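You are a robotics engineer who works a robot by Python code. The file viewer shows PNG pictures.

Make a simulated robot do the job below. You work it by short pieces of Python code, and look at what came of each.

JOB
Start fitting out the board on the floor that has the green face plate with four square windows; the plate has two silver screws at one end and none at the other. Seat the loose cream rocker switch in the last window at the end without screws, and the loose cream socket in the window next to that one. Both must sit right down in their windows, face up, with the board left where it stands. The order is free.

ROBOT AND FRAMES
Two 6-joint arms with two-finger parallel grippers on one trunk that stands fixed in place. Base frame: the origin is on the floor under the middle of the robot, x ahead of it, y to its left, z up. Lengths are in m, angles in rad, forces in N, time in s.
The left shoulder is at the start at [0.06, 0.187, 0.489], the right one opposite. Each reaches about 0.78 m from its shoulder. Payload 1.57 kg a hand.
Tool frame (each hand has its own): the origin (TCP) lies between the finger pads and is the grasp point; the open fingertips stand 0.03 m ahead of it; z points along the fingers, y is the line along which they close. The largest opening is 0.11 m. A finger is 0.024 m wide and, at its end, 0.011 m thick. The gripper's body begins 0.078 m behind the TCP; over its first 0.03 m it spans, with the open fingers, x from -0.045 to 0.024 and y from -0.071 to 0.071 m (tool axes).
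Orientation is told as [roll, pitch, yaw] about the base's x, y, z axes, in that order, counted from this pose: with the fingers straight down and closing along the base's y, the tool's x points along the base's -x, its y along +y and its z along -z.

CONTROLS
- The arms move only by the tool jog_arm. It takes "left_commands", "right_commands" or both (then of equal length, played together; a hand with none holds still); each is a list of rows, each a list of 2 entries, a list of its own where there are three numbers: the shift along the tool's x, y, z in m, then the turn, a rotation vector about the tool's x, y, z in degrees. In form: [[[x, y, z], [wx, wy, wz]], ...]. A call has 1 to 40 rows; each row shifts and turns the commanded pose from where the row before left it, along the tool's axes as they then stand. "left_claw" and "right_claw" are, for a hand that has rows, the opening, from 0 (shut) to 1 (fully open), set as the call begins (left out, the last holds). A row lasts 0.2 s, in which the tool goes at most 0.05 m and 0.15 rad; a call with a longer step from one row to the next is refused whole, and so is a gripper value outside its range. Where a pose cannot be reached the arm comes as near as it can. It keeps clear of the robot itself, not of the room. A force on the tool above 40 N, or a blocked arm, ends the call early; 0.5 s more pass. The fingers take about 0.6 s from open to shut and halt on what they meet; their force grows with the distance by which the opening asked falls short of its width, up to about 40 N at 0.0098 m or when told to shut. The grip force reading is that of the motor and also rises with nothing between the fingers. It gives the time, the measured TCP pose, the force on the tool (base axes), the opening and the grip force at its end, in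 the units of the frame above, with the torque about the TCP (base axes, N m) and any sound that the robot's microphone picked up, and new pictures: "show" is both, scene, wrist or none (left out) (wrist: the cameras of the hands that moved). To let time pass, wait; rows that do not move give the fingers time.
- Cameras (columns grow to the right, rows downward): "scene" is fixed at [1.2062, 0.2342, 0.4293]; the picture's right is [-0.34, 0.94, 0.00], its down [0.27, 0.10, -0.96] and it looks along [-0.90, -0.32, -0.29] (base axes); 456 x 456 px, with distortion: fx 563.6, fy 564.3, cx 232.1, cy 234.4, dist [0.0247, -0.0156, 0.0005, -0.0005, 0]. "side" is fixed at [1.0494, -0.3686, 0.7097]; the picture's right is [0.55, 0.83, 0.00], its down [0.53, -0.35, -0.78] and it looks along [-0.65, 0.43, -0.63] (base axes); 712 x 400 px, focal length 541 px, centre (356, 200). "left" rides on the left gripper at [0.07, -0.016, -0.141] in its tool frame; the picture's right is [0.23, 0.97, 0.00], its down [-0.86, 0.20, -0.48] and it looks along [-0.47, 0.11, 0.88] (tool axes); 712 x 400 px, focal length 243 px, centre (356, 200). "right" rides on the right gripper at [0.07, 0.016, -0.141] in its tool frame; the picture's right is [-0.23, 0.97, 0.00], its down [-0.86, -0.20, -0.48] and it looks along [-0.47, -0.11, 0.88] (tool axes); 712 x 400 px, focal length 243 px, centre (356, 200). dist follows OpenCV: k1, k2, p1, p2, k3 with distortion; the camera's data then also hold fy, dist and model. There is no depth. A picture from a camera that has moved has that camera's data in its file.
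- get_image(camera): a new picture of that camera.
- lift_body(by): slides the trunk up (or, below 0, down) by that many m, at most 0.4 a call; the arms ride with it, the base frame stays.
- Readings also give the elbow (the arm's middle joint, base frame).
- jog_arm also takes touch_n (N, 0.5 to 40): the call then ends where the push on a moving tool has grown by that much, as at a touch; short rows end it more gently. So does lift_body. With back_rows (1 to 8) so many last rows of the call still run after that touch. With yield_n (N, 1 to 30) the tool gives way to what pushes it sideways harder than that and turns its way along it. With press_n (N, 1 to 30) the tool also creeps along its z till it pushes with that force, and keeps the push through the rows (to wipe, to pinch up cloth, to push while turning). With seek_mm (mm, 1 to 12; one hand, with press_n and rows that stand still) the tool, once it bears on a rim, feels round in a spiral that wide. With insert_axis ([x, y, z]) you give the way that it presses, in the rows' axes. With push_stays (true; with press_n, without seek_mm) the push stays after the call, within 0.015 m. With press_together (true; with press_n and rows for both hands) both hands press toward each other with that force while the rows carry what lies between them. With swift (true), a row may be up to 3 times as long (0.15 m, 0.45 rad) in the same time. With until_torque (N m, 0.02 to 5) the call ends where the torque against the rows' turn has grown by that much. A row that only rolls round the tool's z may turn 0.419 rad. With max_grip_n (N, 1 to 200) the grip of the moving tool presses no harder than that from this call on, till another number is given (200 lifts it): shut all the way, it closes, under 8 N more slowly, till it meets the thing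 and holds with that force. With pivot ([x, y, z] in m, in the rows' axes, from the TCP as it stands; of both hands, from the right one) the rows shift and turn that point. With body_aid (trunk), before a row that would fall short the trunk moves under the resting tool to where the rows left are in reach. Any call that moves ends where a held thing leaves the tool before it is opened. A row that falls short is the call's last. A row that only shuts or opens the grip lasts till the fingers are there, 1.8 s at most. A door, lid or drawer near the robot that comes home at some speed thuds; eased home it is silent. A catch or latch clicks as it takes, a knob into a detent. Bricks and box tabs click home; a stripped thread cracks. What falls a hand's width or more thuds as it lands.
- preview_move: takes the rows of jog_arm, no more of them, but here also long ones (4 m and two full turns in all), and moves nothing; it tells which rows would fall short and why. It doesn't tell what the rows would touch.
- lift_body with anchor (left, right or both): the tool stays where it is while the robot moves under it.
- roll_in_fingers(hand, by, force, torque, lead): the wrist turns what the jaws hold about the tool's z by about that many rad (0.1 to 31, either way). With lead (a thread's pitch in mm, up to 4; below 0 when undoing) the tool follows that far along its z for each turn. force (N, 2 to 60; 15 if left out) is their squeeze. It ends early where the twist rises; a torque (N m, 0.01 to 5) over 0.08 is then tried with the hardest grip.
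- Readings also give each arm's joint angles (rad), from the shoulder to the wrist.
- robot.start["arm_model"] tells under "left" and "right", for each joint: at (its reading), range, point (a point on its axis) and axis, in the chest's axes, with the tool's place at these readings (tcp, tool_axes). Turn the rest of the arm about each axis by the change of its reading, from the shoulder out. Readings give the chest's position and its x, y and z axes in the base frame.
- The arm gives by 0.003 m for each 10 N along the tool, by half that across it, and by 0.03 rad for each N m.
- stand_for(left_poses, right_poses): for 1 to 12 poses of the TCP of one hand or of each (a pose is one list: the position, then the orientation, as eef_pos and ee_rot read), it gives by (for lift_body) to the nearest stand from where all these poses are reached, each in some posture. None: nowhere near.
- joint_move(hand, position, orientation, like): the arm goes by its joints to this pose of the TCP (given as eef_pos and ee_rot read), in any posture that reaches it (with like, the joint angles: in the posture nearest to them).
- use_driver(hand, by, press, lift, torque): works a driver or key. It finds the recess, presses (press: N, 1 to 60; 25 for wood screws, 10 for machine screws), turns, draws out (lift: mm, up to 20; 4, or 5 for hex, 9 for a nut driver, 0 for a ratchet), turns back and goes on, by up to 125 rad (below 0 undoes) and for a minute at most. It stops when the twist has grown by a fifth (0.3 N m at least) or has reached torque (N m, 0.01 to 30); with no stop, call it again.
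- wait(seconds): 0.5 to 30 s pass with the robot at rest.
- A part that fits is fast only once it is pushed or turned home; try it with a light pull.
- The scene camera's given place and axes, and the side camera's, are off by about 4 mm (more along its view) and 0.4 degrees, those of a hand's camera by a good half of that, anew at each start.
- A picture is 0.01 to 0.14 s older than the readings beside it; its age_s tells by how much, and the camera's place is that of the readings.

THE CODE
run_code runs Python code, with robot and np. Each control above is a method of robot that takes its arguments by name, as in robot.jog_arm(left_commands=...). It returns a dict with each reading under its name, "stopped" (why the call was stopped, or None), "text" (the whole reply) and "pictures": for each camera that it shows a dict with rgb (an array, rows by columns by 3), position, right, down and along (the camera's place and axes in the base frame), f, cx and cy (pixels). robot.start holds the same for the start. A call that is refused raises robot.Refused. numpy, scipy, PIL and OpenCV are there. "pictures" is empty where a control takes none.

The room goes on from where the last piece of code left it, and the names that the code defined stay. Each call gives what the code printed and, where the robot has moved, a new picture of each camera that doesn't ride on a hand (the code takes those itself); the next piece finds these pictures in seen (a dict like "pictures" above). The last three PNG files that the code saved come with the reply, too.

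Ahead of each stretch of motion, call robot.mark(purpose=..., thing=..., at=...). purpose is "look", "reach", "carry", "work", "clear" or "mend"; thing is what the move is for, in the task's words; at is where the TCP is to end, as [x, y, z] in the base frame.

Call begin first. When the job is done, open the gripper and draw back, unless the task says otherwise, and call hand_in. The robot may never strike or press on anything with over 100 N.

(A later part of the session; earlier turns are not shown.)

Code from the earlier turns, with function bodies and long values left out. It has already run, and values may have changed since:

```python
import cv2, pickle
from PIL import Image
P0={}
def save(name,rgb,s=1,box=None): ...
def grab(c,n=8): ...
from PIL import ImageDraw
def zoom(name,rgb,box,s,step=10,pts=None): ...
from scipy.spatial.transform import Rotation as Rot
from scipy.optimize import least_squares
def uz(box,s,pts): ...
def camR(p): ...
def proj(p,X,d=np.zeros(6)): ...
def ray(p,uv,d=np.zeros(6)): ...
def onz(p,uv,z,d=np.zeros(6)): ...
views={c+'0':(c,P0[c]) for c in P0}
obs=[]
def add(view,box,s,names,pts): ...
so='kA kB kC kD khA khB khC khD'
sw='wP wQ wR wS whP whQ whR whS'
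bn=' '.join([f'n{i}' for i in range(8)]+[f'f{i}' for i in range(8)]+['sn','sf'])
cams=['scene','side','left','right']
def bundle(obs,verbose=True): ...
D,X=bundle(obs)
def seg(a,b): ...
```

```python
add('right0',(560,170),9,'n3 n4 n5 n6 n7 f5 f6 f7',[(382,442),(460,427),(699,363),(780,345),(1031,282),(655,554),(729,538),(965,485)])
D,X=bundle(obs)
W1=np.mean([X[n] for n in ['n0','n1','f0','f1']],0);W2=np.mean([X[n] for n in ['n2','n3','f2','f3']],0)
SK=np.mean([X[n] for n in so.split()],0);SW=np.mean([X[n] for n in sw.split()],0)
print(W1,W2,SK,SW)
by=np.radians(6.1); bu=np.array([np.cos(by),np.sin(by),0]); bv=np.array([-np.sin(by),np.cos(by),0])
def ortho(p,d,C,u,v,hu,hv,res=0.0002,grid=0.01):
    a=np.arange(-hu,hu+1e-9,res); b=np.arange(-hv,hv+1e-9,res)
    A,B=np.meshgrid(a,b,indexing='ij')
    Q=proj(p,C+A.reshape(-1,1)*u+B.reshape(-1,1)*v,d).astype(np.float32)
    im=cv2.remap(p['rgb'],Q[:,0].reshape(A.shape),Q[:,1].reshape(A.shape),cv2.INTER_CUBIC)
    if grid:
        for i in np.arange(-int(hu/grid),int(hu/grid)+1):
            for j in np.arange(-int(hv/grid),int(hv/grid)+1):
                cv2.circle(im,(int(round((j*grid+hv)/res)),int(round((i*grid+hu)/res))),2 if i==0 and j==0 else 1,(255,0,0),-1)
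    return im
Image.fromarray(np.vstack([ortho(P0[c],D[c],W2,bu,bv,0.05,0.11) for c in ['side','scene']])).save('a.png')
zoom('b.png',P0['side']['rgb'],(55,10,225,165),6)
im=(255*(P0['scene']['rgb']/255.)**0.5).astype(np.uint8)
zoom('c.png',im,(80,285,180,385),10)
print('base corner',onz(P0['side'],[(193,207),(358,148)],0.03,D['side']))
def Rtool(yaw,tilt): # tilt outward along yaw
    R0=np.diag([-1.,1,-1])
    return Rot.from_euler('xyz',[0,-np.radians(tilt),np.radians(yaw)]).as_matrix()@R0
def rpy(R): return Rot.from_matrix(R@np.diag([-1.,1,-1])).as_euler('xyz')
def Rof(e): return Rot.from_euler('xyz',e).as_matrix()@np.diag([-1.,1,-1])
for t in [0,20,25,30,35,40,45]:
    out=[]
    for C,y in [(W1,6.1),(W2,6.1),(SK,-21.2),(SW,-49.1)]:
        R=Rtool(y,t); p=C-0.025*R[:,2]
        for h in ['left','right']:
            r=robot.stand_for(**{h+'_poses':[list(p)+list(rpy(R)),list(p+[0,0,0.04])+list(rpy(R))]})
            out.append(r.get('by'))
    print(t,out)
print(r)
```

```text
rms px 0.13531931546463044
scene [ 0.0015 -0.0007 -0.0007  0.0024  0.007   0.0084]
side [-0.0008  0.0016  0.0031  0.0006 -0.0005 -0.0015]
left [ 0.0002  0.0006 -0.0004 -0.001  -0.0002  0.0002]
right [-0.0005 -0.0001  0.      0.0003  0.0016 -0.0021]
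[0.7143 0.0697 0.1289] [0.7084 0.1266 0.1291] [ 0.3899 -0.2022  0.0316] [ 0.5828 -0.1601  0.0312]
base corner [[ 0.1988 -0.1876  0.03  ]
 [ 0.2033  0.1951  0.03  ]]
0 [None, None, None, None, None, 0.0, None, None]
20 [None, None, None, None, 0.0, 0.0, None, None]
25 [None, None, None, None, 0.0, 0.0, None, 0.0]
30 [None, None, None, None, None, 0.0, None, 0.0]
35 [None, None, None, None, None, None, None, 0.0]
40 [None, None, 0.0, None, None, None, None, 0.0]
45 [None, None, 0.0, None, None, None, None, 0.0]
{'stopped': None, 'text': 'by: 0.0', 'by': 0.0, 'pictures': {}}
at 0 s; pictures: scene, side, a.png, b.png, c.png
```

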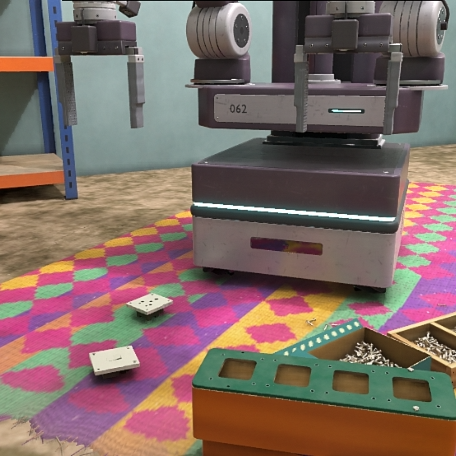

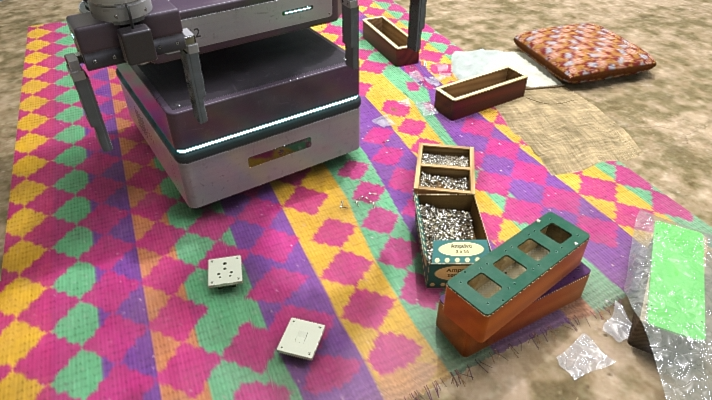

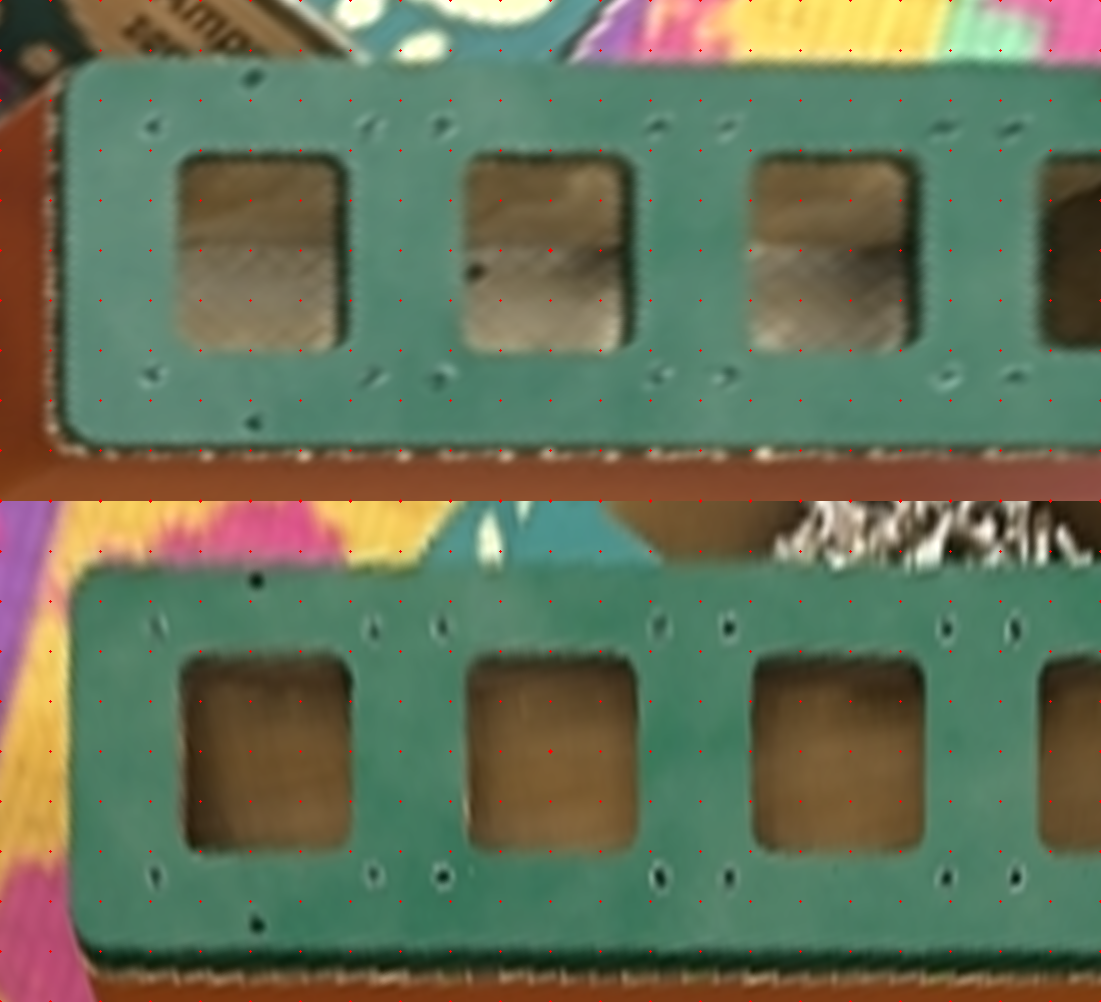

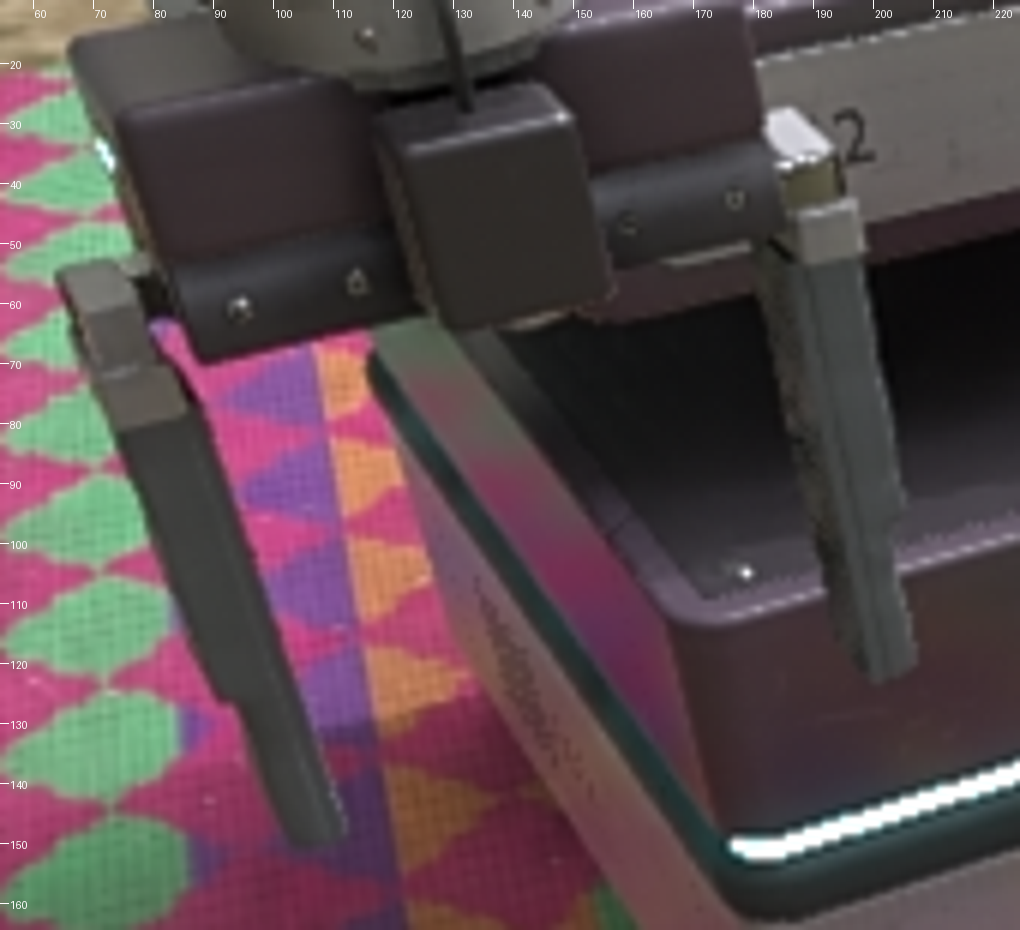

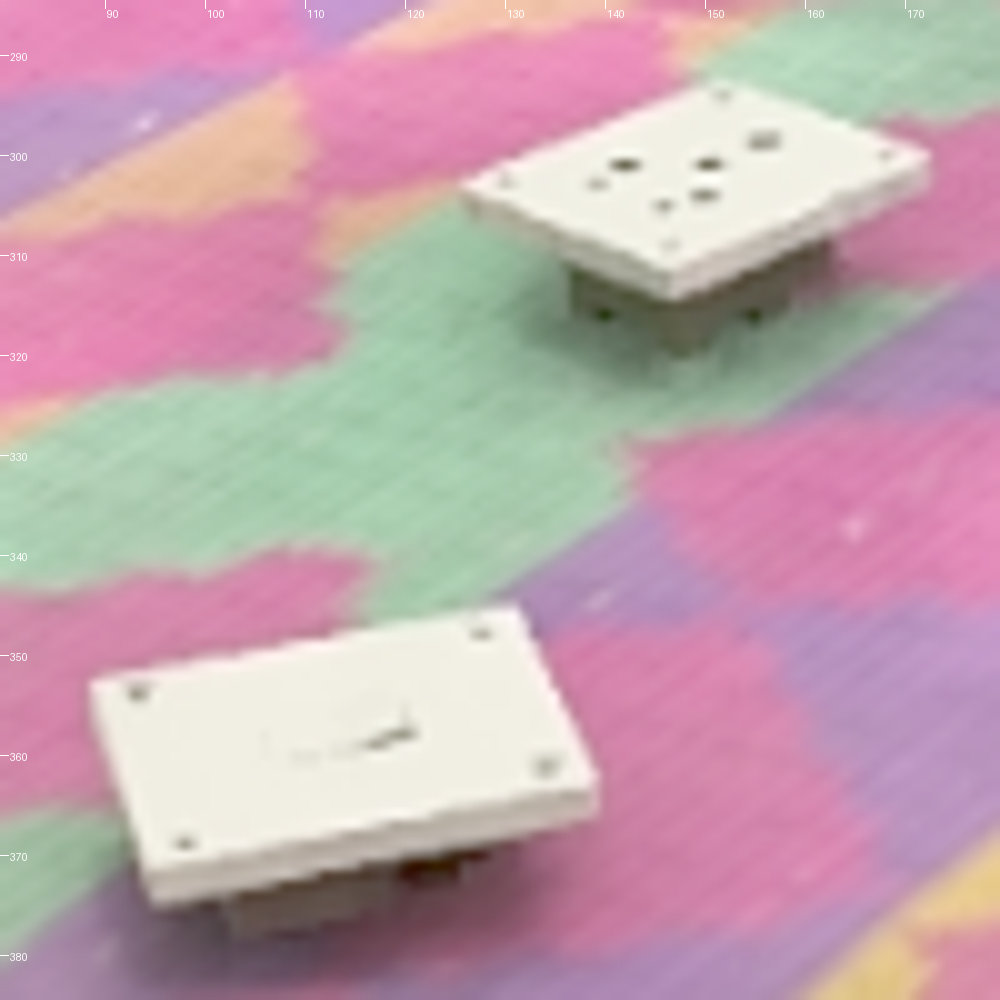

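```python
AM=robot.start['arm_model']
def fk(h,q,chest=np.array([0,0,0.4909]),full=False):
    m=AM[h]; T=np.eye(4); pts=[]
    for i in range(7):
        p=np.array(m['point'][i]); pts.append(T[:3,:3]@p+T[:3,3]+chest)
        a=np.array(m['axis'][i])
        if np.linalg.norm(a)<.5: continue
        R=Rot.from_rotvec(a/np.linalg.norm(a)*(q[i]-m['at'][i])).as_matrix()
        Ti=np.eye(4);Ti[:3,:3]=R;Ti[:3,3]=p-R@p;T=T@Ti
    pos=T[:3,:3]@np.array(m['tcp'])+T[:3,3]+chest; R=T[:3,:3]@np.array(m['tool_axes']).T
    return (pos,R,pts) if full else (pos,R)
idx=[0,1,3,4,5,6]
def ik(h,p,R,q0=None,chest=np.array([0,0,0.4909])):
    m=AM[h]; q0=np.array(m['at'] if q0 is None else q0,float); rg=np.array(m['range'])[idx]
    def f(x):
        q=np.zeros(7);q[idx]=x; pp,RR=fk(h,q,chest)
        return np.r_[pp-p,0.2*Rot.from_matrix(RR@R.T).as_rotvec()]
    s=least_squares(f,np.clip(q0[idx],rg[:,0]+1e-4,rg[:,1]-1e-4),bounds=(rg[:,0],rg[:,1]))
    q=np.zeros(7);q[idx]=s.x; return q,np.linalg.norm(s.fun)
def row(p0,R0,p1,R1): return [list(map(float,R0.T@(p1-p0))),list(map(float,np.degrees(Rot.from_matrix(R0.T@R1).as_rotvec())))]
S=robot.start
cur={h:(np.array(S[h+'_eef_pos']),Rof(S[h+'_ee_rot'])) for h in ['left','right']}
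for nm,C,y in [('W1',W1,6.1),('W2',W2,6.1),('SK',SK,-21.2),('SW',SW,-49.1)]:
  for h in ['left','right']:
    for t in [30,35,40,45,50,55,60,70]:
        R=Rtool(y,t); p=C-0.025*R[:,2]
        q,e=ik(h,p,R)
        r=robot.stand_for(**{h+'_poses':[list(p)+list(rpy(R))]})
        print(nm,h,t,q[idx].round(2),round(e,4),r['by'])
for nm,C,y,t in [('W1',W1,6.1,40),('W1',W1,6.1,45),('W2',W2,6.1,35),('SK',SK,-21.2,35),('SW',SW,-49.1,42)]:
    R=Rtool(y,t); p=C-0.025*R[:,2]
    print(nm,t,robot.preview_move(left_commands=[row(*cur['left'],p,R)]))
```

```text
W1 left 30 [-0.25  1.7   0.25 -0.27  0.69  0.51] 0.0087 None
W1 left 35 [-0.26  1.62  0.46 -0.43  0.52  0.68] 0.0 None
W1 left 40 [-0.27  1.53  0.73 -0.84  0.33  1.11] 0.0 None
W1 left 45 [-0.29  1.5   0.87 -1.49  0.28  1.77] 0.0 None
W1 left 50 [-0.3   1.5   0.96 -2.01  0.34  2.3 ] 0.0 0.0
W1 left 55 [-0.31  1.52  1.01  0.87 -0.45 -0.56] 0.0 0.0
W1 left 60 [-0.32  1.56  1.03  0.73 -0.57 -0.42] 0.0 0.0
W1 left 70 [-0.34  1.68  0.97  0.61 -0.79 -0.29] 0.0 0.0
W1 right 30 [-0.43  1.71  0.25 -0.26  0.59  0.48] 0.0363 None
W1 right 35 [-0.44  1.73  0.25 -0.34  0.53  0.56] 0.0256 None
W1 right 40 [-0.45  1.75  0.25 -0.46  0.48  0.68] 0.0159 None
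W1 right 45 [-0.47  1.78  0.25  2.51 -0.42 -2.3 ] 0.0073 None
W1 right 50 [-0.48  1.81  0.25  2.27 -0.37 -2.06] 0.0004 None
W1 right 55 [-0.49  1.72  0.52  1.49 -0.31 -1.26] 0.0 None
W1 right 60 [-0.5   1.73  0.59  1.08 -0.39 -0.84] 0.0 None
W1 right 70 [-0.52  1.86  0.5   0.79 -0.56 -0.56] 0.0 None
W2 left 30 [-0.14  1.57  0.51 -0.24  0.56  0.42] 0.0 None
W2 left 35 [-0.15  1.47  0.79 -0.5   0.32  0.69] 0.0 None
W2 left 40 [-0.16  1.44  0.95 -1.17  0.19  1.37] 0.0 0.0
W2 left 45 [-0.17  1.43  1.06 -2.07  0.22  2.28] 0.0 0.0
W2 left 50 [-0.18  1.44  1.13  0.69 -0.35 -0.47] 0.0 0.0
W2 left 55 [-0.19  1.46  1.17  0.54 -0.49 -0.31] 0.0 0.0
W2 left 60 [-0.2   1.5   1.19  0.46 -0.63 -0.23] 0.0 0.0
W2 left 70 [-0.22  1.62  1.14  0.4  -0.87 -0.16] 0.0 0.0
W2 right 30 [-0.51  1.71  0.25 -0.32  0.56  0.6 ] 0.052 None
W2 right 35 [-0.53  1.73  0.25 -0.42  0.51  0.7 ] 0.0421 None
W2 right 40 [-0.54  1.75  0.25 -0.56  0.47  0.83] 0.0333 None
W2 right 45 [-0.55  1.78  0.25  2.41 -0.42 -2.14] 0.0257 None
W2 right 50 [-0.57  1.81  0.25  2.18 -0.39 -1.92] 0.0196 None
W2 right 55 [-0.58  1.84  0.25  1.9  -0.38 -1.64] 0.0154 None
W2 right 60 [-0.59  1.88  0.25  1.6  -0.39 -1.35] 0.0133 None
W2 right 70 [-0.61  1.95  0.25  1.12 -0.49 -0.88] 0.016 None
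SK left 30 [-1.03  1.44  1.38  1.24 -0.33 -0.64] 0.0 None
SK left 35 [-1.06  1.46  1.42  1.02 -0.44 -0.38] 0.0 None
SK left 40 [-1.09  1.5   1.45  0.92 -0.56 -0.24] 0.0 None
SK left 45 [-1.12  1.54  1.46  0.87 -0.69 -0.16] 0.0 None
SK left 50 [-1.16  1.59  1.45  0.86 -0.8  -0.1 ] 0.0 None
SK left 55 [-1.19  1.65  1.42  0.86 -0.91 -0.07] 0.0 None
SK left 60 [-1.21  1.7   1.36  0.9  -0.96 -0.09] 0.0074 None
SK left 70 [-1.23  1.78  1.19  0.99 -0.96 -0.18] 0.0377 None
SK right 30 [-0.16  1.4   2.19  0.32 -0.94  0.28] 0.0 0.0
SK right 35 [-0.22  1.42  2.17  0.41 -0.96  0.28] 0.012 None
SK right 40 [-0.3   1.44  2.14  0.52 -0.96  0.28] 0.0257 None
SK right 45 [-0.38  1.47  2.1   0.64 -0.96  0.28] 0.0387 None
SK right 50 [-0.47  1.5   2.05  0.78 -0.96  0.27] 0.051 None
SK right 55 [-0.55  1.54  1.99  0.91 -0.96  0.26] 0.0628 None
SK right 60 [-0.62  1.57  1.94  1.03 -0.96  0.25] 0.0746 None
SK right 70 [-0.73  1.63  1.85  1.21 -0.96  0.24] 0.099 None
SW left 30 [-0.52  1.88  0.25  0.34  0.52 -0.59] 0.0062 None
SW left 35 [-0.5   1.8   0.48  0.65  0.34 -0.91] 0.0 None
SW left 40 [-0.49  1.75  0.68 -1.76 -0.24  1.48] 0.0 None
SW left 45 [-0.47  1.75  0.78 -1.13 -0.3   0.84] 0.0 None
SW left 50 [-0.46  1.77  0.82 -0.84 -0.41  0.54] 0.0 None
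SW left 55 [-0.45  1.81  0.82 -0.71 -0.52  0.4 ] 0.0 None
SW left 60 [-0.43  1.87  0.79 -0.65 -0.63  0.33] 0.0 None
SW left 70 [-0.41  2.08  0.53 -0.63 -0.75  0.33] 0.0 None
SW right 30 [-0.29  1.58  0.97 -0.97  0.59  1.97] 0.0 0.0
SW right 35 [-0.33  1.6   0.98 -1.13  0.63  2.15] 0.0 0.0
SW right 40 [-0.37  1.64  0.97 -1.25  0.69  2.29] 0.0 0.0
SW right 45 [-0.4   1.69  0.93 -1.33  0.77  2.39] 0.0 0.0
SW right 50 [-0.44  1.75  0.87 -1.38  0.85  2.45] 0.0 None
SW right 55 [-0.47  1.83  0.77 -1.41  0.94  2.47] 0.0 None
SW right 60 [-0.5   1.94  0.61 -1.42  1.03  2.45] 0.0 None
SW right 70 [-0.54  2.17  0.25 -1.47  1.16  2.37] 0.0101 None
W1 40 {'stopped': None, 'text': 'every row is in reach', 'every row is in reach': '', 'pictures': {}}
W1 45 {'stopped': None, 'text': 'every row is in reach', 'every row is in reach': '', 'pictures': {}}
W2 35 {'stopped': None, 'text': 'every row is in reach', 'every row is in reach': '', 'pictures': {}}
SK 35 {'stopped': None, 'text': "left hand would fall short: row 1 (row 1: the arm would meet the robot's body; short by 0.091 m and 0.157 rad; no clear posture reaches the last pose from here; it does with the tool turned by [-0.192, 0.07, -0.157] rad about the base axes; with body_aid the robot looks for a place from which the rows are in reach)", 'left hand would fall short': "row 1 (row 1: the arm would meet the robot's body; short by 0.091 m and 0.157 rad; no clear posture reaches the last pose from here; it does with the tool turned by [-0.192, 0.07, -0.157] rad about the base axes; with body_aid the robot looks for a place from which the rows are in reach)", 'pictures': {}}
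SW 42 {'stopped': None, 'text': 'every row is in reach', 'every row is in reach': '', 'pictures': {}}
at 0 s; pictures: scene, side
```

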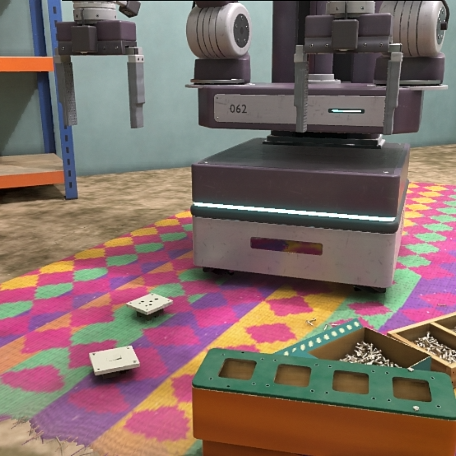

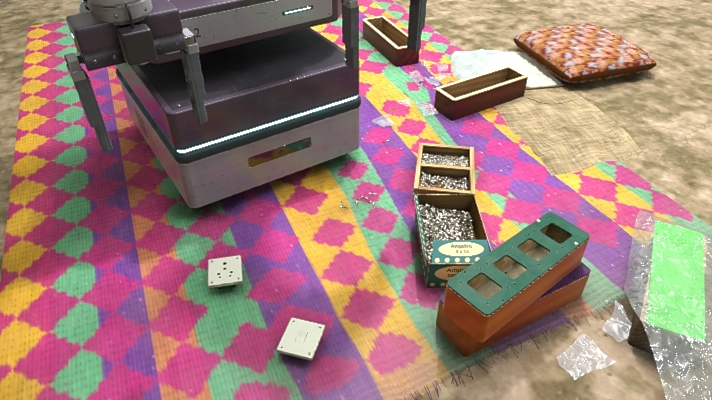

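```python
def prev(h,poses,start=None):
    p0,R0=start or cur[h]; rows=[]
    for p,R in poses:
        rows.append(row(p0,R0,p,R)); p0,R0=p,R
    return robot.preview_move(**{h+'_commands':rows})['text']
ez=np.array([0,0,1.])
for t in [24,26,27,28,29,30,31,32,33,34,35]:
    R=Rtool(-21.2,t); p=SK-0.027*R[:,2]
    print(t,'SK',ik('left',p,R)[0][idx].round(2),prev('left',[(p+0.06*ez,R),(p,R)])[:330])
    R=Rtool(6.1,t); p=W2+0.01*ez-0.027*R[:,2]
    print(t,'W2',ik('left',p,R)[0][idx].round(2),prev('left',[(p+0.05*ez,R),(p,R)])[:250])
```

```text
24 SK [-0.99  1.43  1.31  1.81 -0.25 -1.23] every row is in reach
24 W2 [-0.13  1.65  0.25 -0.13  0.81  0.31] left hand would fall short: row 1, 2 (row 1: the arm is stretched; short by 0.008 m and 0.017 rad; no clear posture reaches the last pose from here; it does with the tool turned by [0.052, -0.524, 0.0] rad about the base axes; with body_aid the robot
26 SK [-1.01  1.43  1.34  1.57 -0.26 -0.99] every row is in reach
26 W2 [-0.14  1.66  0.25 -0.15  0.79  0.32] left hand would fall short: row 2 (row 2: the arm is stretched; short by 0.013 m and 0.0 rad; no clear posture reaches the last pose from here; it does with the tool turned by [0.052, -0.524, 0.0] rad about the base axes; with body_aid the robot look
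27 SK [-1.01  1.43  1.35  1.47 -0.28 -0.88] every row is in reach
27 W2 [-0.14  1.66  0.25 -0.16  0.78  0.33] every row is in reach
28 SK [-1.02  1.43  1.36  1.38 -0.29 -0.78] left hand would fall short: row 1 (row 1: the arm would meet the robot's body; short by 0.01 m and 0.017 rad; no clear posture reaches the last pose from here; it does with the tool turned by [-0.209, 0.087, -0.122] rad about the base axes; with body_aid the robot looks for a place from which the rows are in reach)
28 W2 [-0.14  1.59  0.4  -0.18  0.68  0.36] every row is in reach
29 SK [-1.02  1.43  1.38  1.3  -0.31 -0.7 ] left hand would fall short: row 1, 2 (row 1: the arm would meet the robot's body; short by 0.024 m and 0.035 rad; no clear posture reaches the last pose from here; it does with the tool turned by [-0.209, 0.087, -0.122] rad about the base axes; with body_aid the robot looks for a place from which the rows are in reach)
29 W2 [-0.14  1.54  0.52 -0.21  0.6   0.4 ] every row is in reach
30 SK [-1.03  1.44  1.39  1.24 -0.33 -0.63] left hand would fall short: row 1, 2 (row 1: the arm would meet the robot's body; short by 0.035 m and 0.052 rad; no clear posture reaches the last pose from here; it does with the tool turned by [-0.209, 0.087, -0.14] rad about the base axes; with body_aid the robot looks for a place from which the rows are in reach)
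30 W2 [-0.15  1.51  0.6  -0.25  0.54  0.43] every row is in reach
31 SK [-1.04  1.44  1.4   1.18 -0.35 -0.56] left hand would fall short: row 1, 2 (row 1: the arm would meet the robot's body; short by 0.048 m and 0.07 rad; no clear posture reaches the last pose from here; it does with the tool turned by [-0.209, 0.087, -0.14] rad about the base axes; with body_aid the robot looks for a place from which the rows are in reach)
31 W2 [-0.15  1.49  0.66 -0.28  0.48  0.47] every row is in reach
32 SK [-1.04  1.44  1.41  1.13 -0.37 -0.51] left hand would fall short: row 1, 2 (row 1: the arm would meet the robot's body; short by 0.058 m and 0.087 rad; no clear posture reaches the last pose from here; it does with the tool turned by [-0.209, 0.087, -0.14] rad about the base axes; with body_aid the robot looks for a place from which the rows are in reach)
32 W2 [-0.15  1.47  0.72 -0.33  0.43  0.51] every row is in reach
33 SK [-1.05  1.45  1.42  1.09 -0.4  -0.46] left hand would fall short: row 1, 2 (row 1: the arm would meet the robot's body; short by 0.064 m and 0.105 rad; no clear posture reaches the last pose from here; it does with the tool turned by [-0.209, 0.087, -0.14] rad about the base axes; with body_aid the robot looks for a place from which the rows are in reach)
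33 W2 [-0.15  1.45  0.77 -0.38  0.39  0.57] every row is in reach
34 SK [-1.06  1.45  1.43  1.05 -0.42 -0.41] left hand would fall short: row 1, 2 (row 1: the arm would meet the robot's body; short by 0.068 m and 0.105 rad; no clear posture reaches the last pose from here; it does with the tool turned by [-0.209, 0.07, -0.14] rad about the base axes; with body_aid the robot looks for a place from which the rows are in reach)
34 W2 [-0.15  1.44  0.81 -0.43  0.35  0.63] every row is in reach
35 SK [-1.06  1.46  1.44  1.02 -0.44 -0.37] left hand would fall short: row 1, 2 (row 1: the arm would meet the robot's body; short by 0.07 m and 0.14 rad; no clear posture reaches the last pose from here; it does with the tool turned by [-0.192, 0.07, -0.157] rad about the base axes; with body_aid the robot looks for a place from which the rows are in reach)
35 W2 [-0.15  1.43  0.85 -0.51  0.31  0.7 ] every row is in reach
at 0 s; pictures: scene, side
```

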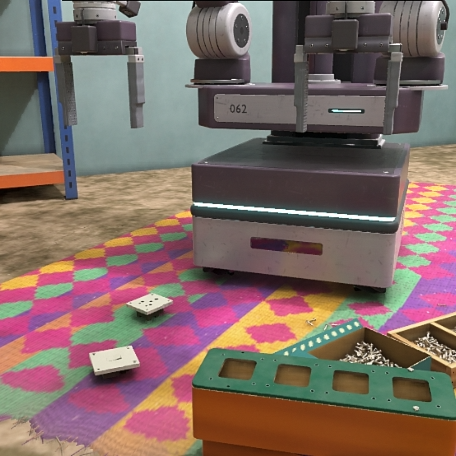

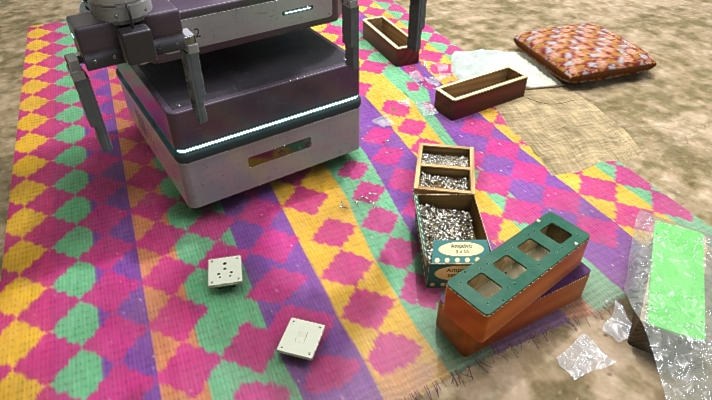

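```python
p,R=cur['left']
pl=dict(P0['left']); pl['rgb']=(255*(pl['rgb']/255.)**0.5).astype(np.uint8)
ims=[ortho(pl,D['left'],p+s*0.055*R[:,1],R[:,2],R[:,0],0.05,0.025,res=0.0001,grid=0.005) for s in (1,-1)]
Image.fromarray(np.hstack(ims)).save('a.png')
zoom('b.png',pl['rgb'],(200,130,520,280),4)
# part body overlays
def box_pts(C,yaw,a,b,z):
    u=np.array([np.cos(np.radians(yaw)),np.sin(np.radians(yaw)),0]);v=np.cross(ez,u)
    return np.array([C+i*a/2*u+j*b/2*v+z*ez for i,j in [(1,1),(1,-1),(-1,-1),(-1,1)]])
pts=np.vstack([box_pts(C,y,*d) for C,y in [(SK,-21.2),(SW,-49.1)] for d in [(0.062,0.0555,0),(0.062,0.0555,-0.005),(0.036,0.030,-0.028)]])
zoom('c.png',im,(80,285,180,385),10,pts=proj(P0['scene'],pts,D['scene']))
for t in [28,30,33]:
  for flip in [0,1]:
    for dz in [0,0.03,0.06,0.1]:
        R=Rtool(-21.2,t)@Rot.from_rotvec([0,0,np.pi*flip]).as_matrix(); p=SK-0.027*R[:,2]+dz*ez
        print(t,flip,dz,prev('left',[(p,R)])[:150])
```

```text
28 0 0 left hand would fall short: row 1 (row 1: the arm would meet the robot's body; short by 0.011 m and 0.017 rad; no clear posture reaches the last pose 
28 0 0.03 left hand would fall short: row 1 (row 1: the arm would meet the robot's body; short by 0.01 m and 0.017 rad; no clear posture reaches the last pose f
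28 0 0.06 left hand would fall short: row 1 (row 1: the arm would meet the robot's body; short by 0.01 m and 0.017 rad; no clear posture reaches the last pose f
28 0 0.1 every row is in reach
28 1 0 left hand would fall short: row 1 (row 1: joint 4 at its end (1 is at the shoulder); short by 0.132 m and 0.838 rad; another posture of the arm reache
28 1 0.03 left hand would fall short: row 1 (row 1: joint 4 at its end (1 is at the shoulder); short by 0.126 m and 0.838 rad; another posture of the arm reache
28 1 0.06 left hand would fall short: row 1 (row 1: joint 4 at its end (1 is at the shoulder); short by 0.114 m and 0.785 rad; another posture of the arm reache
28 1 0.1 left hand would fall short: row 1 (row 1: joint 4 at its end (1 is at the shoulder); short by 0.102 m and 0.75 rad; another posture of the arm reaches
30 0 0 left hand would fall short: row 1 (row 1: the arm would meet the robot's body; short by 0.039 m and 0.052 rad; no clear posture reaches the last pose 
30 0 0.03 left hand would fall short: row 1 (row 1: the arm would meet the robot's body; short by 0.037 m and 0.052 rad; no clear posture reaches the last pose 
30 0 0.06 left hand would fall short: row 1 (row 1: the arm would meet the robot's body; short by 0.035 m and 0.052 rad; no clear posture reaches the last pose 
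30 0 0.1 left hand would fall short: row 1 (row 1: the arm would meet the robot's body; short by 0.007 m and 0.017 rad; no clear posture reaches the last pose 
30 1 0 left hand would fall short: row 1 (row 1: joint 4 at its end (1 is at the shoulder); short by 0.139 m and 0.89 rad; another posture of the arm reaches
30 1 0.03 left hand would fall short: row 1 (row 1: joint 4 at its end (1 is at the shoulder); short by 0.132 m and 0.89 rad; another posture of the arm reaches
30 1 0.06 left hand would fall short: row 1 (row 1: joint 4 at its end (1 is at the shoulder); short by 0.12 m and 0.838 rad; another posture of the arm reaches
30 1 0.1 left hand would fall short: row 1 (row 1: joint 4 at its end (1 is at the shoulder); short by 0.107 m and 0.785 rad; another posture of the arm reache
33 0 0 left hand would fall short: row 1 (row 1: the arm would meet the robot's body; short by 0.076 m and 0.105 rad; no clear posture reaches the last pose 
33 0 0.03 left hand would fall short: row 1 (row 1: the arm would meet the robot's body; short by 0.072 m and 0.105 rad; no clear posture reaches the last pose 
33 0 0.06 left hand would fall short: row 1 (row 1: the arm would meet the robot's body; short by 0.064 m and 0.105 rad; no clear posture reaches the last pose 
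33 0 0.1 left hand would fall short: row 1 (row 1: the arm would meet the robot's body; short by 0.021 m and 0.035 rad; no clear posture reaches the last pose 
33 1 0 left hand would fall short: row 1 (row 1: joint 4 at its end (1 is at the shoulder); short by 0.148 m and 0.925 rad; no clear posture reaches the last
33 1 0.03 left hand would fall short: row 1 (row 1: joint 4 at its end (1 is at the shoulder); short by 0.133 m and 0.89 rad; another posture of the arm reaches
33 1 0.06 left hand would fall short: row 1 (row 1: joint 4 at its end (1 is at the shoulder); short by 0.127 m and 0.89 rad; another posture of the arm reaches
33 1 0.1 left hand would fall short: row 1 (row 1: joint 4 at its end (1 is at the shoulder); short by 0.113 m and 0.838 rad; another posture of the arm reache
at 0 s; pictures: scene, side, a.png, b.png, c.png
```

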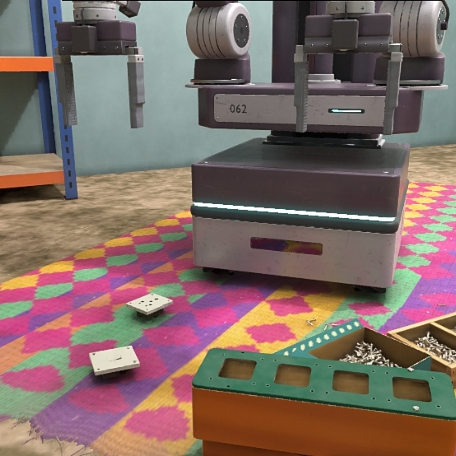

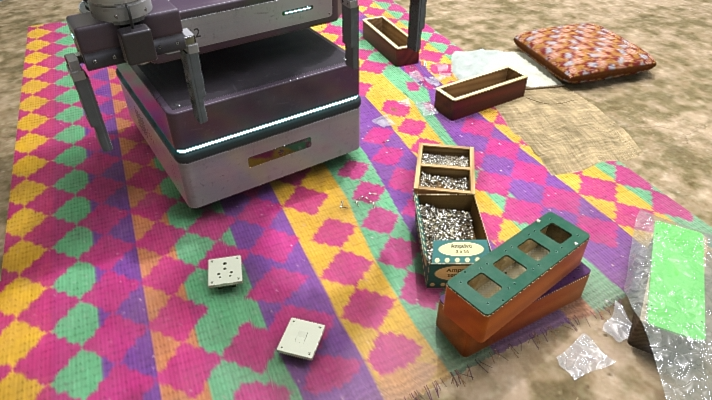

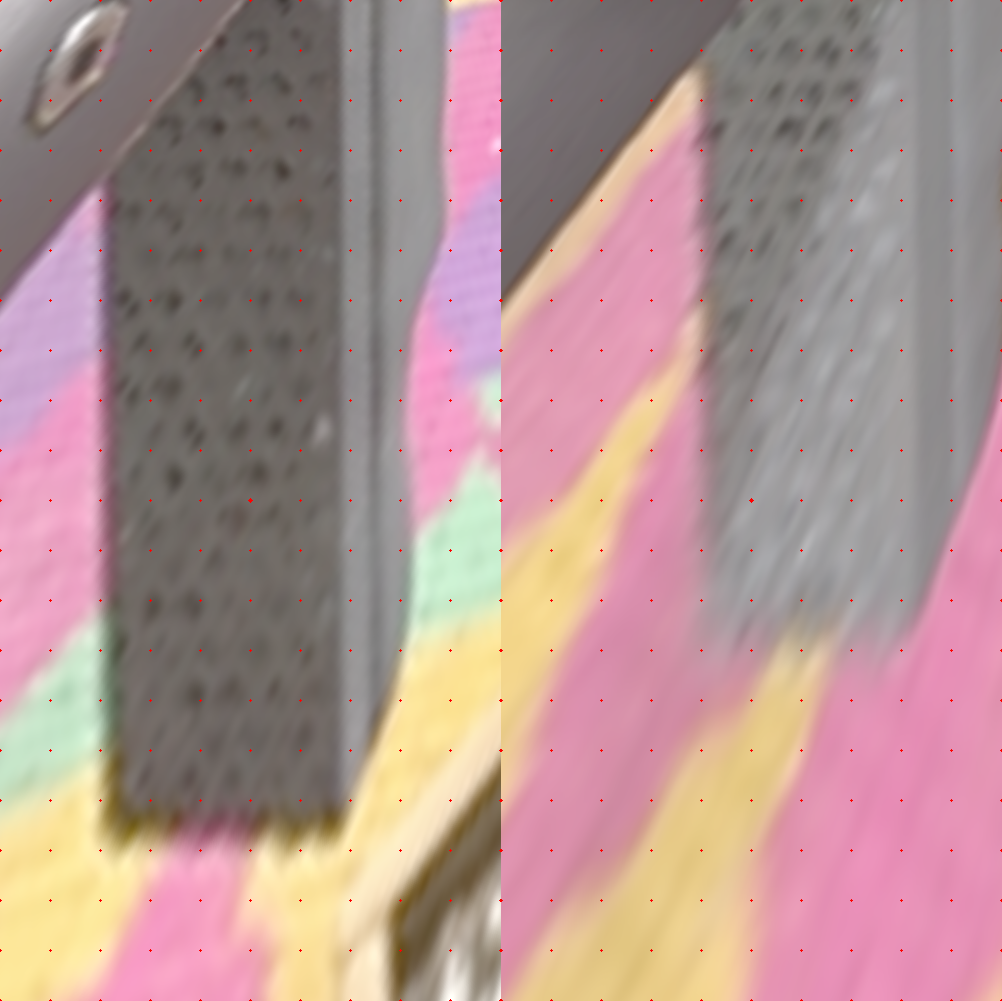

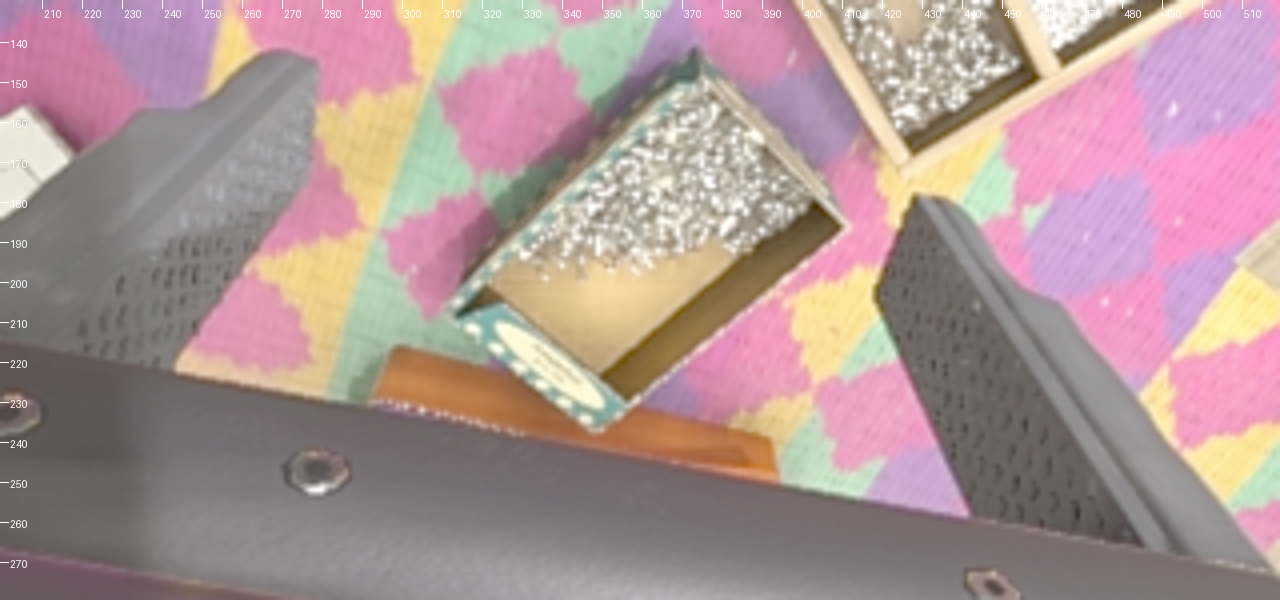

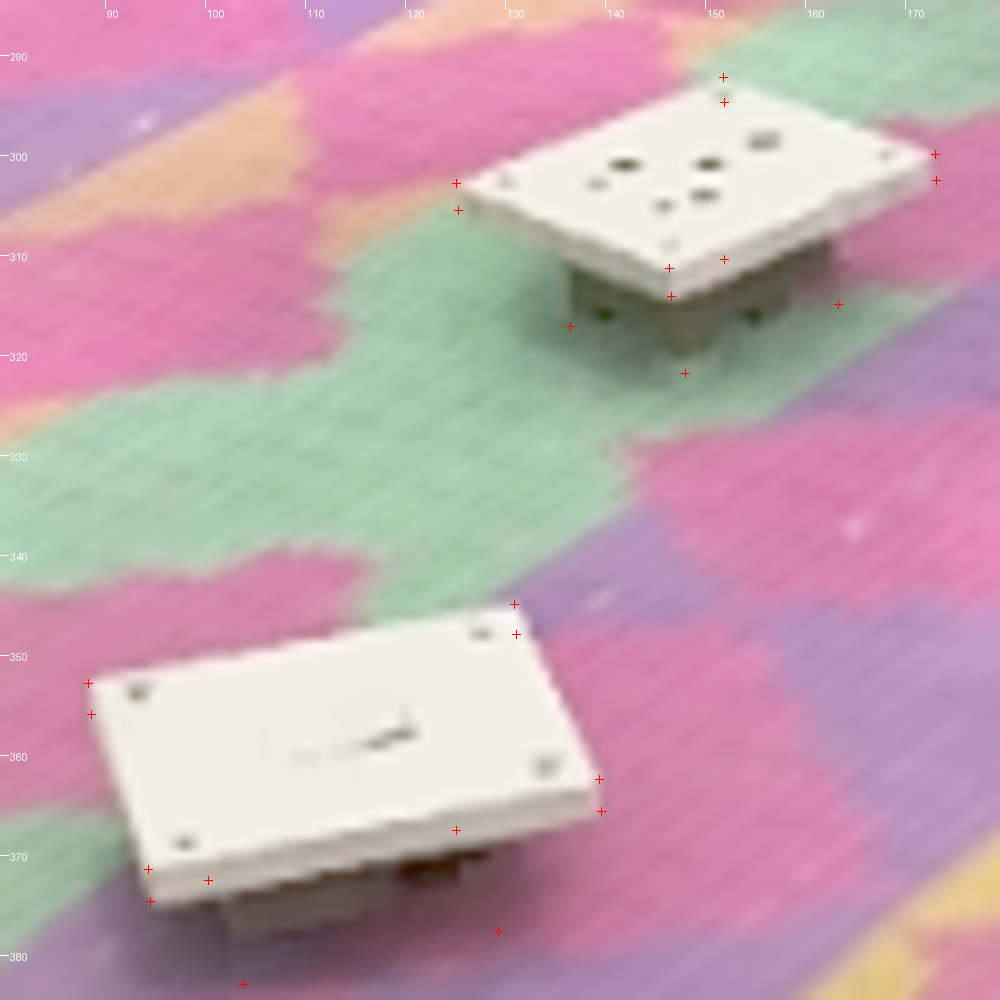

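```python
p,R=cur['left']
fc=np.array([[0.012,-0.055,0.03],[-0.012,-0.055,0.03],[0.012,0.055,0.03],[-0.012,0.055,0.03]])
print(proj(P0['left'],p+fc@R.T)); print(np.array(uz((200,130),4,[(319,63),(311,175),(914,195),(875,293)])))
print('cam in tool',R.T@(P0['left']['position']-p))
pr,Rr=cur['right']
g=lambda a:(255*(a/255.)**0.5).astype(np.uint8)
zoom('a.png',g(P0['right']['rgb']),(240,130,480,230),5,pts=proj(P0['right'],pr+fc@Rr.T))
zoom('b.png',g(P0['left']['rgb']),(240,130,480,230),5,pts=proj(P0['left'],p+fc@R.T))
fo=np.vstack([fc,fc*[1,0.066/0.055,1]])
zoom('c.png',g(P0['scene']['rgb']),(40,90,420,150),4,pts=proj(P0['scene'],np.vstack([p+fo@R.T,pr+fo@Rr.T]),D['scene']))
from scipy.interpolate import CubicSpline, PchipInterpolator
def path(way,vmax=0.04,wmax=0.11,nmin=3):
    # way: list of (pos,R); smooth curve with eased ends
    Pn=np.array([w[0] for w in way]); E=np.unwrap(np.array([rpy(w[1]) for w in way]),axis=0)
    Y=np.c_[Pn,E]
    cost=lambda Y:np.maximum(np.linalg.norm(np.diff(Y[:,:3],axis=0),axis=1)/vmax,np.linalg.norm(np.diff(Y[:,3:],axis=0),axis=1)/wmax)
    s=np.r_[0,np.cumsum(cost(Y)+1e-9)]
    f=PchipInterpolator(s,Y); ss=np.linspace(0,s[-1],600); L=np.r_[0,np.cumsum(cost(f(ss))+1e-12)]
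    n=max(nmin,int(np.ceil(L[-1]))+2)
    v=np.minimum(1,np.minimum(np.arange(1,n+1),np.arange(n,0,-1))/3.)
    Z=f(np.interp(np.cumsum(v)/v.sum()*L[-1],L,ss))
    return [(z[:3],Rof(z[3:])) for z in Z]
qcur=np.array(S['left_joint angles'])
def check(poses,q=None,show=True):
    q=qcur if q is None else q
    for p,R in poses:
        q2,e=ik('left',p,R,q)
        if show: print(p.round(3),q2[idx].round(2),'dq',np.abs(q2-q).max().round(2),round(e,4))
        q=q2
    return q
def dirv(y): return np.array([np.cos(np.radians(y)),np.sin(np.radians(y)),0])
def grasp(C,yaw,t,d=0.0085,back=0.005):
    R=Rtool(yaw,t); corner=C-back*dirv(yaw)-d*ez
    return corner-0.012*R[:,0]-0.03*R[:,2],R
gp,gR=grasp(SK,-21.2,27.5)
pa=path([cur['left'],(gp+0.05*ez,gR)])
q=check(pa); print(prev('left',pa+[(gp,gR)]))
```

```text
[[285.25   144.8116]
 [282.3328 175.3263]
 [431.0373 177.1825]
 [419.9835 204.0101]]
[[279.25 145.25]
 [277.25 173.25]
 [428.   178.25]
 [418.25 202.75]]
cam in tool [ 0.0701 -0.0172 -0.1401]
[0.389 0.112 0.356] [-0.23  0.35  1.98 -0.01  0.8   0.22] dq 0.04 0.0
[0.388 0.092 0.34 ] [-0.29  0.37  2.01 -0.02  0.71  0.27] dq 0.09 0.0
[0.388 0.063 0.317] [-0.38  0.43  2.05 -0.05  0.59  0.36] dq 0.13 0.0
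[0.387 0.034 0.293] [-0.47  0.49  2.06 -0.11  0.47  0.46] dq 0.12 0.0
[0.387 0.005 0.27 ] [-0.56  0.57  2.05 -0.2   0.36  0.61] dq 0.14 0.0
[ 0.386 -0.024  0.246] [-0.64  0.66  2.03 -0.37  0.28  0.81] dq 0.21 0.0
[ 0.385 -0.053  0.223] [-0.71  0.75  1.99 -0.63  0.22  1.12] dq 0.3 0.0
[ 0.385 -0.083  0.199] [-0.78  0.85  1.92 -0.97  0.19  1.49] dq 0.37 0.0
[ 0.384 -0.112  0.176] [-0.85  0.95  1.84 -1.28  0.2   1.83] dq 0.34 0.0
[ 0.383 -0.141  0.152] [-0.91  1.05  1.74 -1.48  0.22  2.05] dq 0.22 0.0
[ 0.383 -0.17   0.129] [-0.96  1.16  1.62 -1.58  0.25  2.16] dq 0.12 0.0
[ 0.382 -0.189  0.113] [-0.99  1.24  1.53 -1.6   0.27  2.18] dq 0.09 0.0
[ 0.382 -0.199  0.105] [-1.01  1.27  1.48 -1.6   0.28  2.18] dq 0.05 0.0
every row is in reach
at 0 s; pictures: scene, side, a.png, b.png, c.png
```

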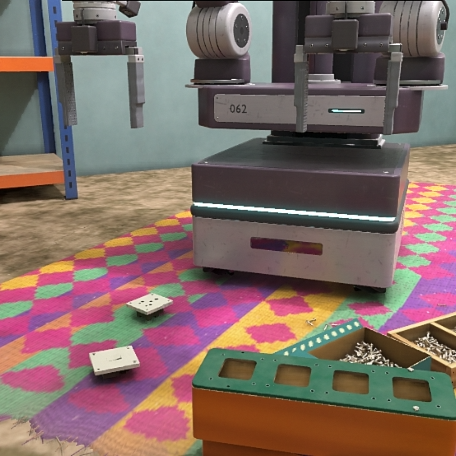

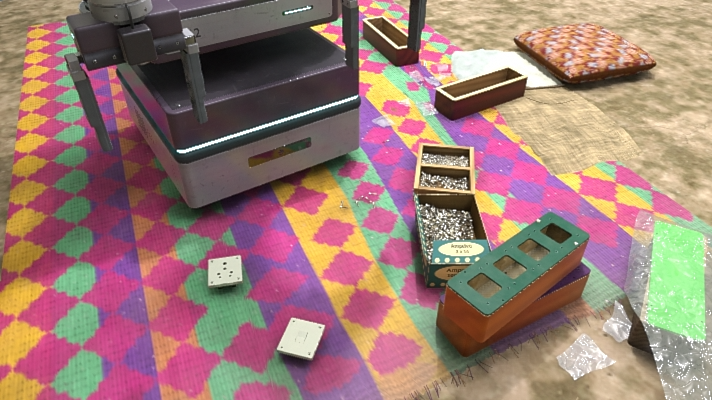

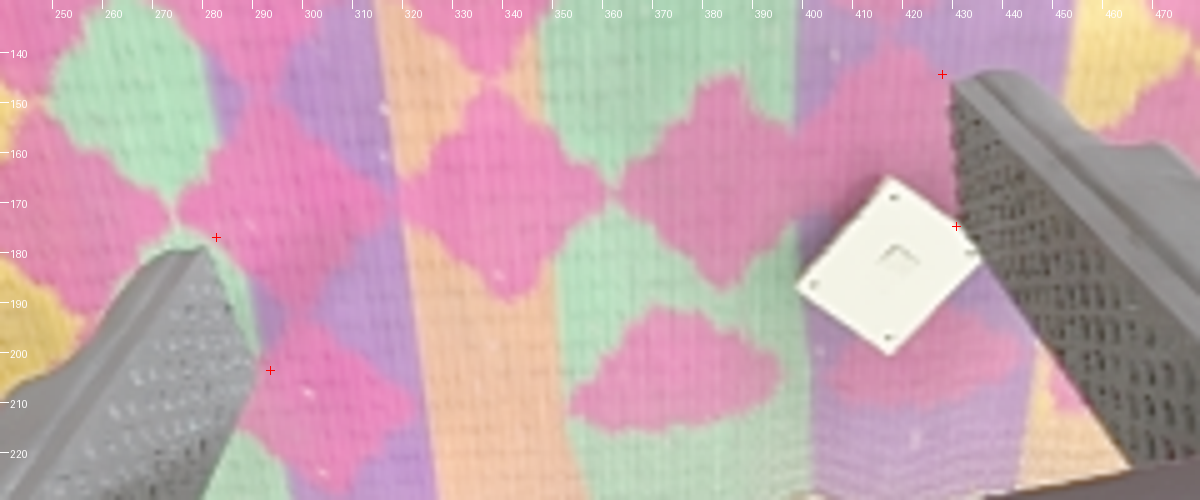

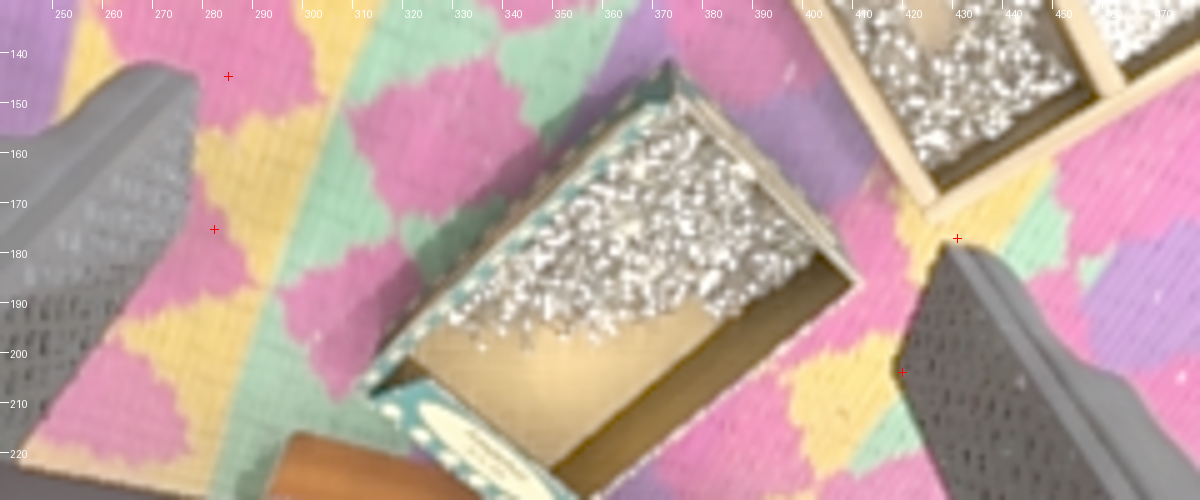

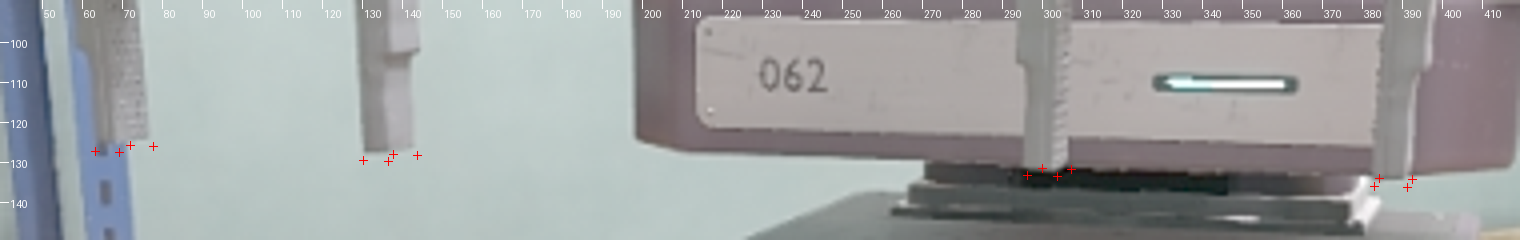

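```python
cmd=cur['left']; last=None; log=[]
def go(poses,claw=None,still=0,**kw):
    global cmd,last,qcur
    rows=[];p0,R0=cmd
    for p,R in poses:
        rows.append(row(p0,R0,p,R));p0,R0=p,R
    rows+=[[[0,0,0],[0,0,0]]]*still
    if claw is not None: kw['left_claw']=claw/0.11
    r=robot.jog_arm(left_commands=rows,**kw); last=r; log.append(r)
    cur['left']=(np.array(r['left_eef_pos']),Rof(r['left_ee_rot'])); qcur=np.array(r['left_joint angles'])
    cmd=(p0,R0) if not r['stopped'] else cur['left']
    print('\n'.join(l for l in r['text'].split('\n') if not l.startswith('right_')))
    print('stopped',r['stopped'],'err',cur['left'][0]-p0,np.degrees(Rot.from_matrix(cur['left'][1]@R0.T).as_rotvec()))
    return r
robot.mark(purpose='reach',thing='loose cream socket',at=[float(v) for v in gp])
go(path([cmd,(gp+0.04*ez,gR)],vmax=0.035),claw=0.078)
P1=grab('left'); T1=cur['left']; print({k:v for k,v in P1.items() if k!='rgb'}, T1[1].T@(P1['position']-T1[0]))
save('a.png',P1['rgb'],2)
uv=proj(P1,np.array([X[n] for n in so.split()]),D['left']); print(uv)
c=uv.mean(0).astype(int); bx=(c[0]-80,c[1]-60,c[0]+80,c[1]+60); print(bx)
zoom('b.png',P1['rgb'],bx,8,pts=uv)
```

```text
time_s: 3.8
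left_eef_pos: [0.38, -0.2012, 0.0962]
left_ee_rot: [-0.003, -0.479, -0.367]
left_ft_force: [0.5, 0.1, 0.5]
left_torque: [0.0, 0.02, -0.01]
left_width: 0.0779
left_gripper_force: 0.0
left_joint angles: [-1.014, 1.307, 0.0, 1.449, -1.6, 0.278, 2.19]
left_elbow: [0.2077, -0.0531, 0.533]
left joints allow a turn about the tool's z of: [5.236, -0.873]
trunk travel left (down, up): [-0.017, 0.973]
chest position: [-0.0006, -0.0002, 0.4909]
chest axes: [[1.0, 0.0, -0.0005], [0.0, 1.0, 0.0007], [0.0005, -0.0007, 1.0]]
stopped None err [-0.0023 -0.002   0.0009] [-0.1223  0.1065  0.0932]
{'position': array([ 0.2571, -0.1718,  0.1887]), 'right': array([ 0.165 ,  0.9807, -0.1057]), 'down': array([ 0.577 , -0.0091,  0.8167]), 'along': array([ 0.7999, -0.1958, -0.5673]), 'f': 243.0, 'cx': 356.0, 'cy': 200.0, 'age_s': 0.019, 'sd': np.float64(5.5676090175825)} [ 0.0685 -0.0171 -0.1398]
[[338.7446  95.3963]
 [411.9839 113.7129]
 [386.7966 167.3861]
 [328.8865 154.9332]
 [345.428  104.5821]
 [401.1769 118.5062]
 [382.1292 162.5906]
 [335.965  151.9203]]
(np.int64(286), np.int64(73), np.int64(446), np.int64(193))
at 4 s; pictures: scene, side, a.png, b.png
```

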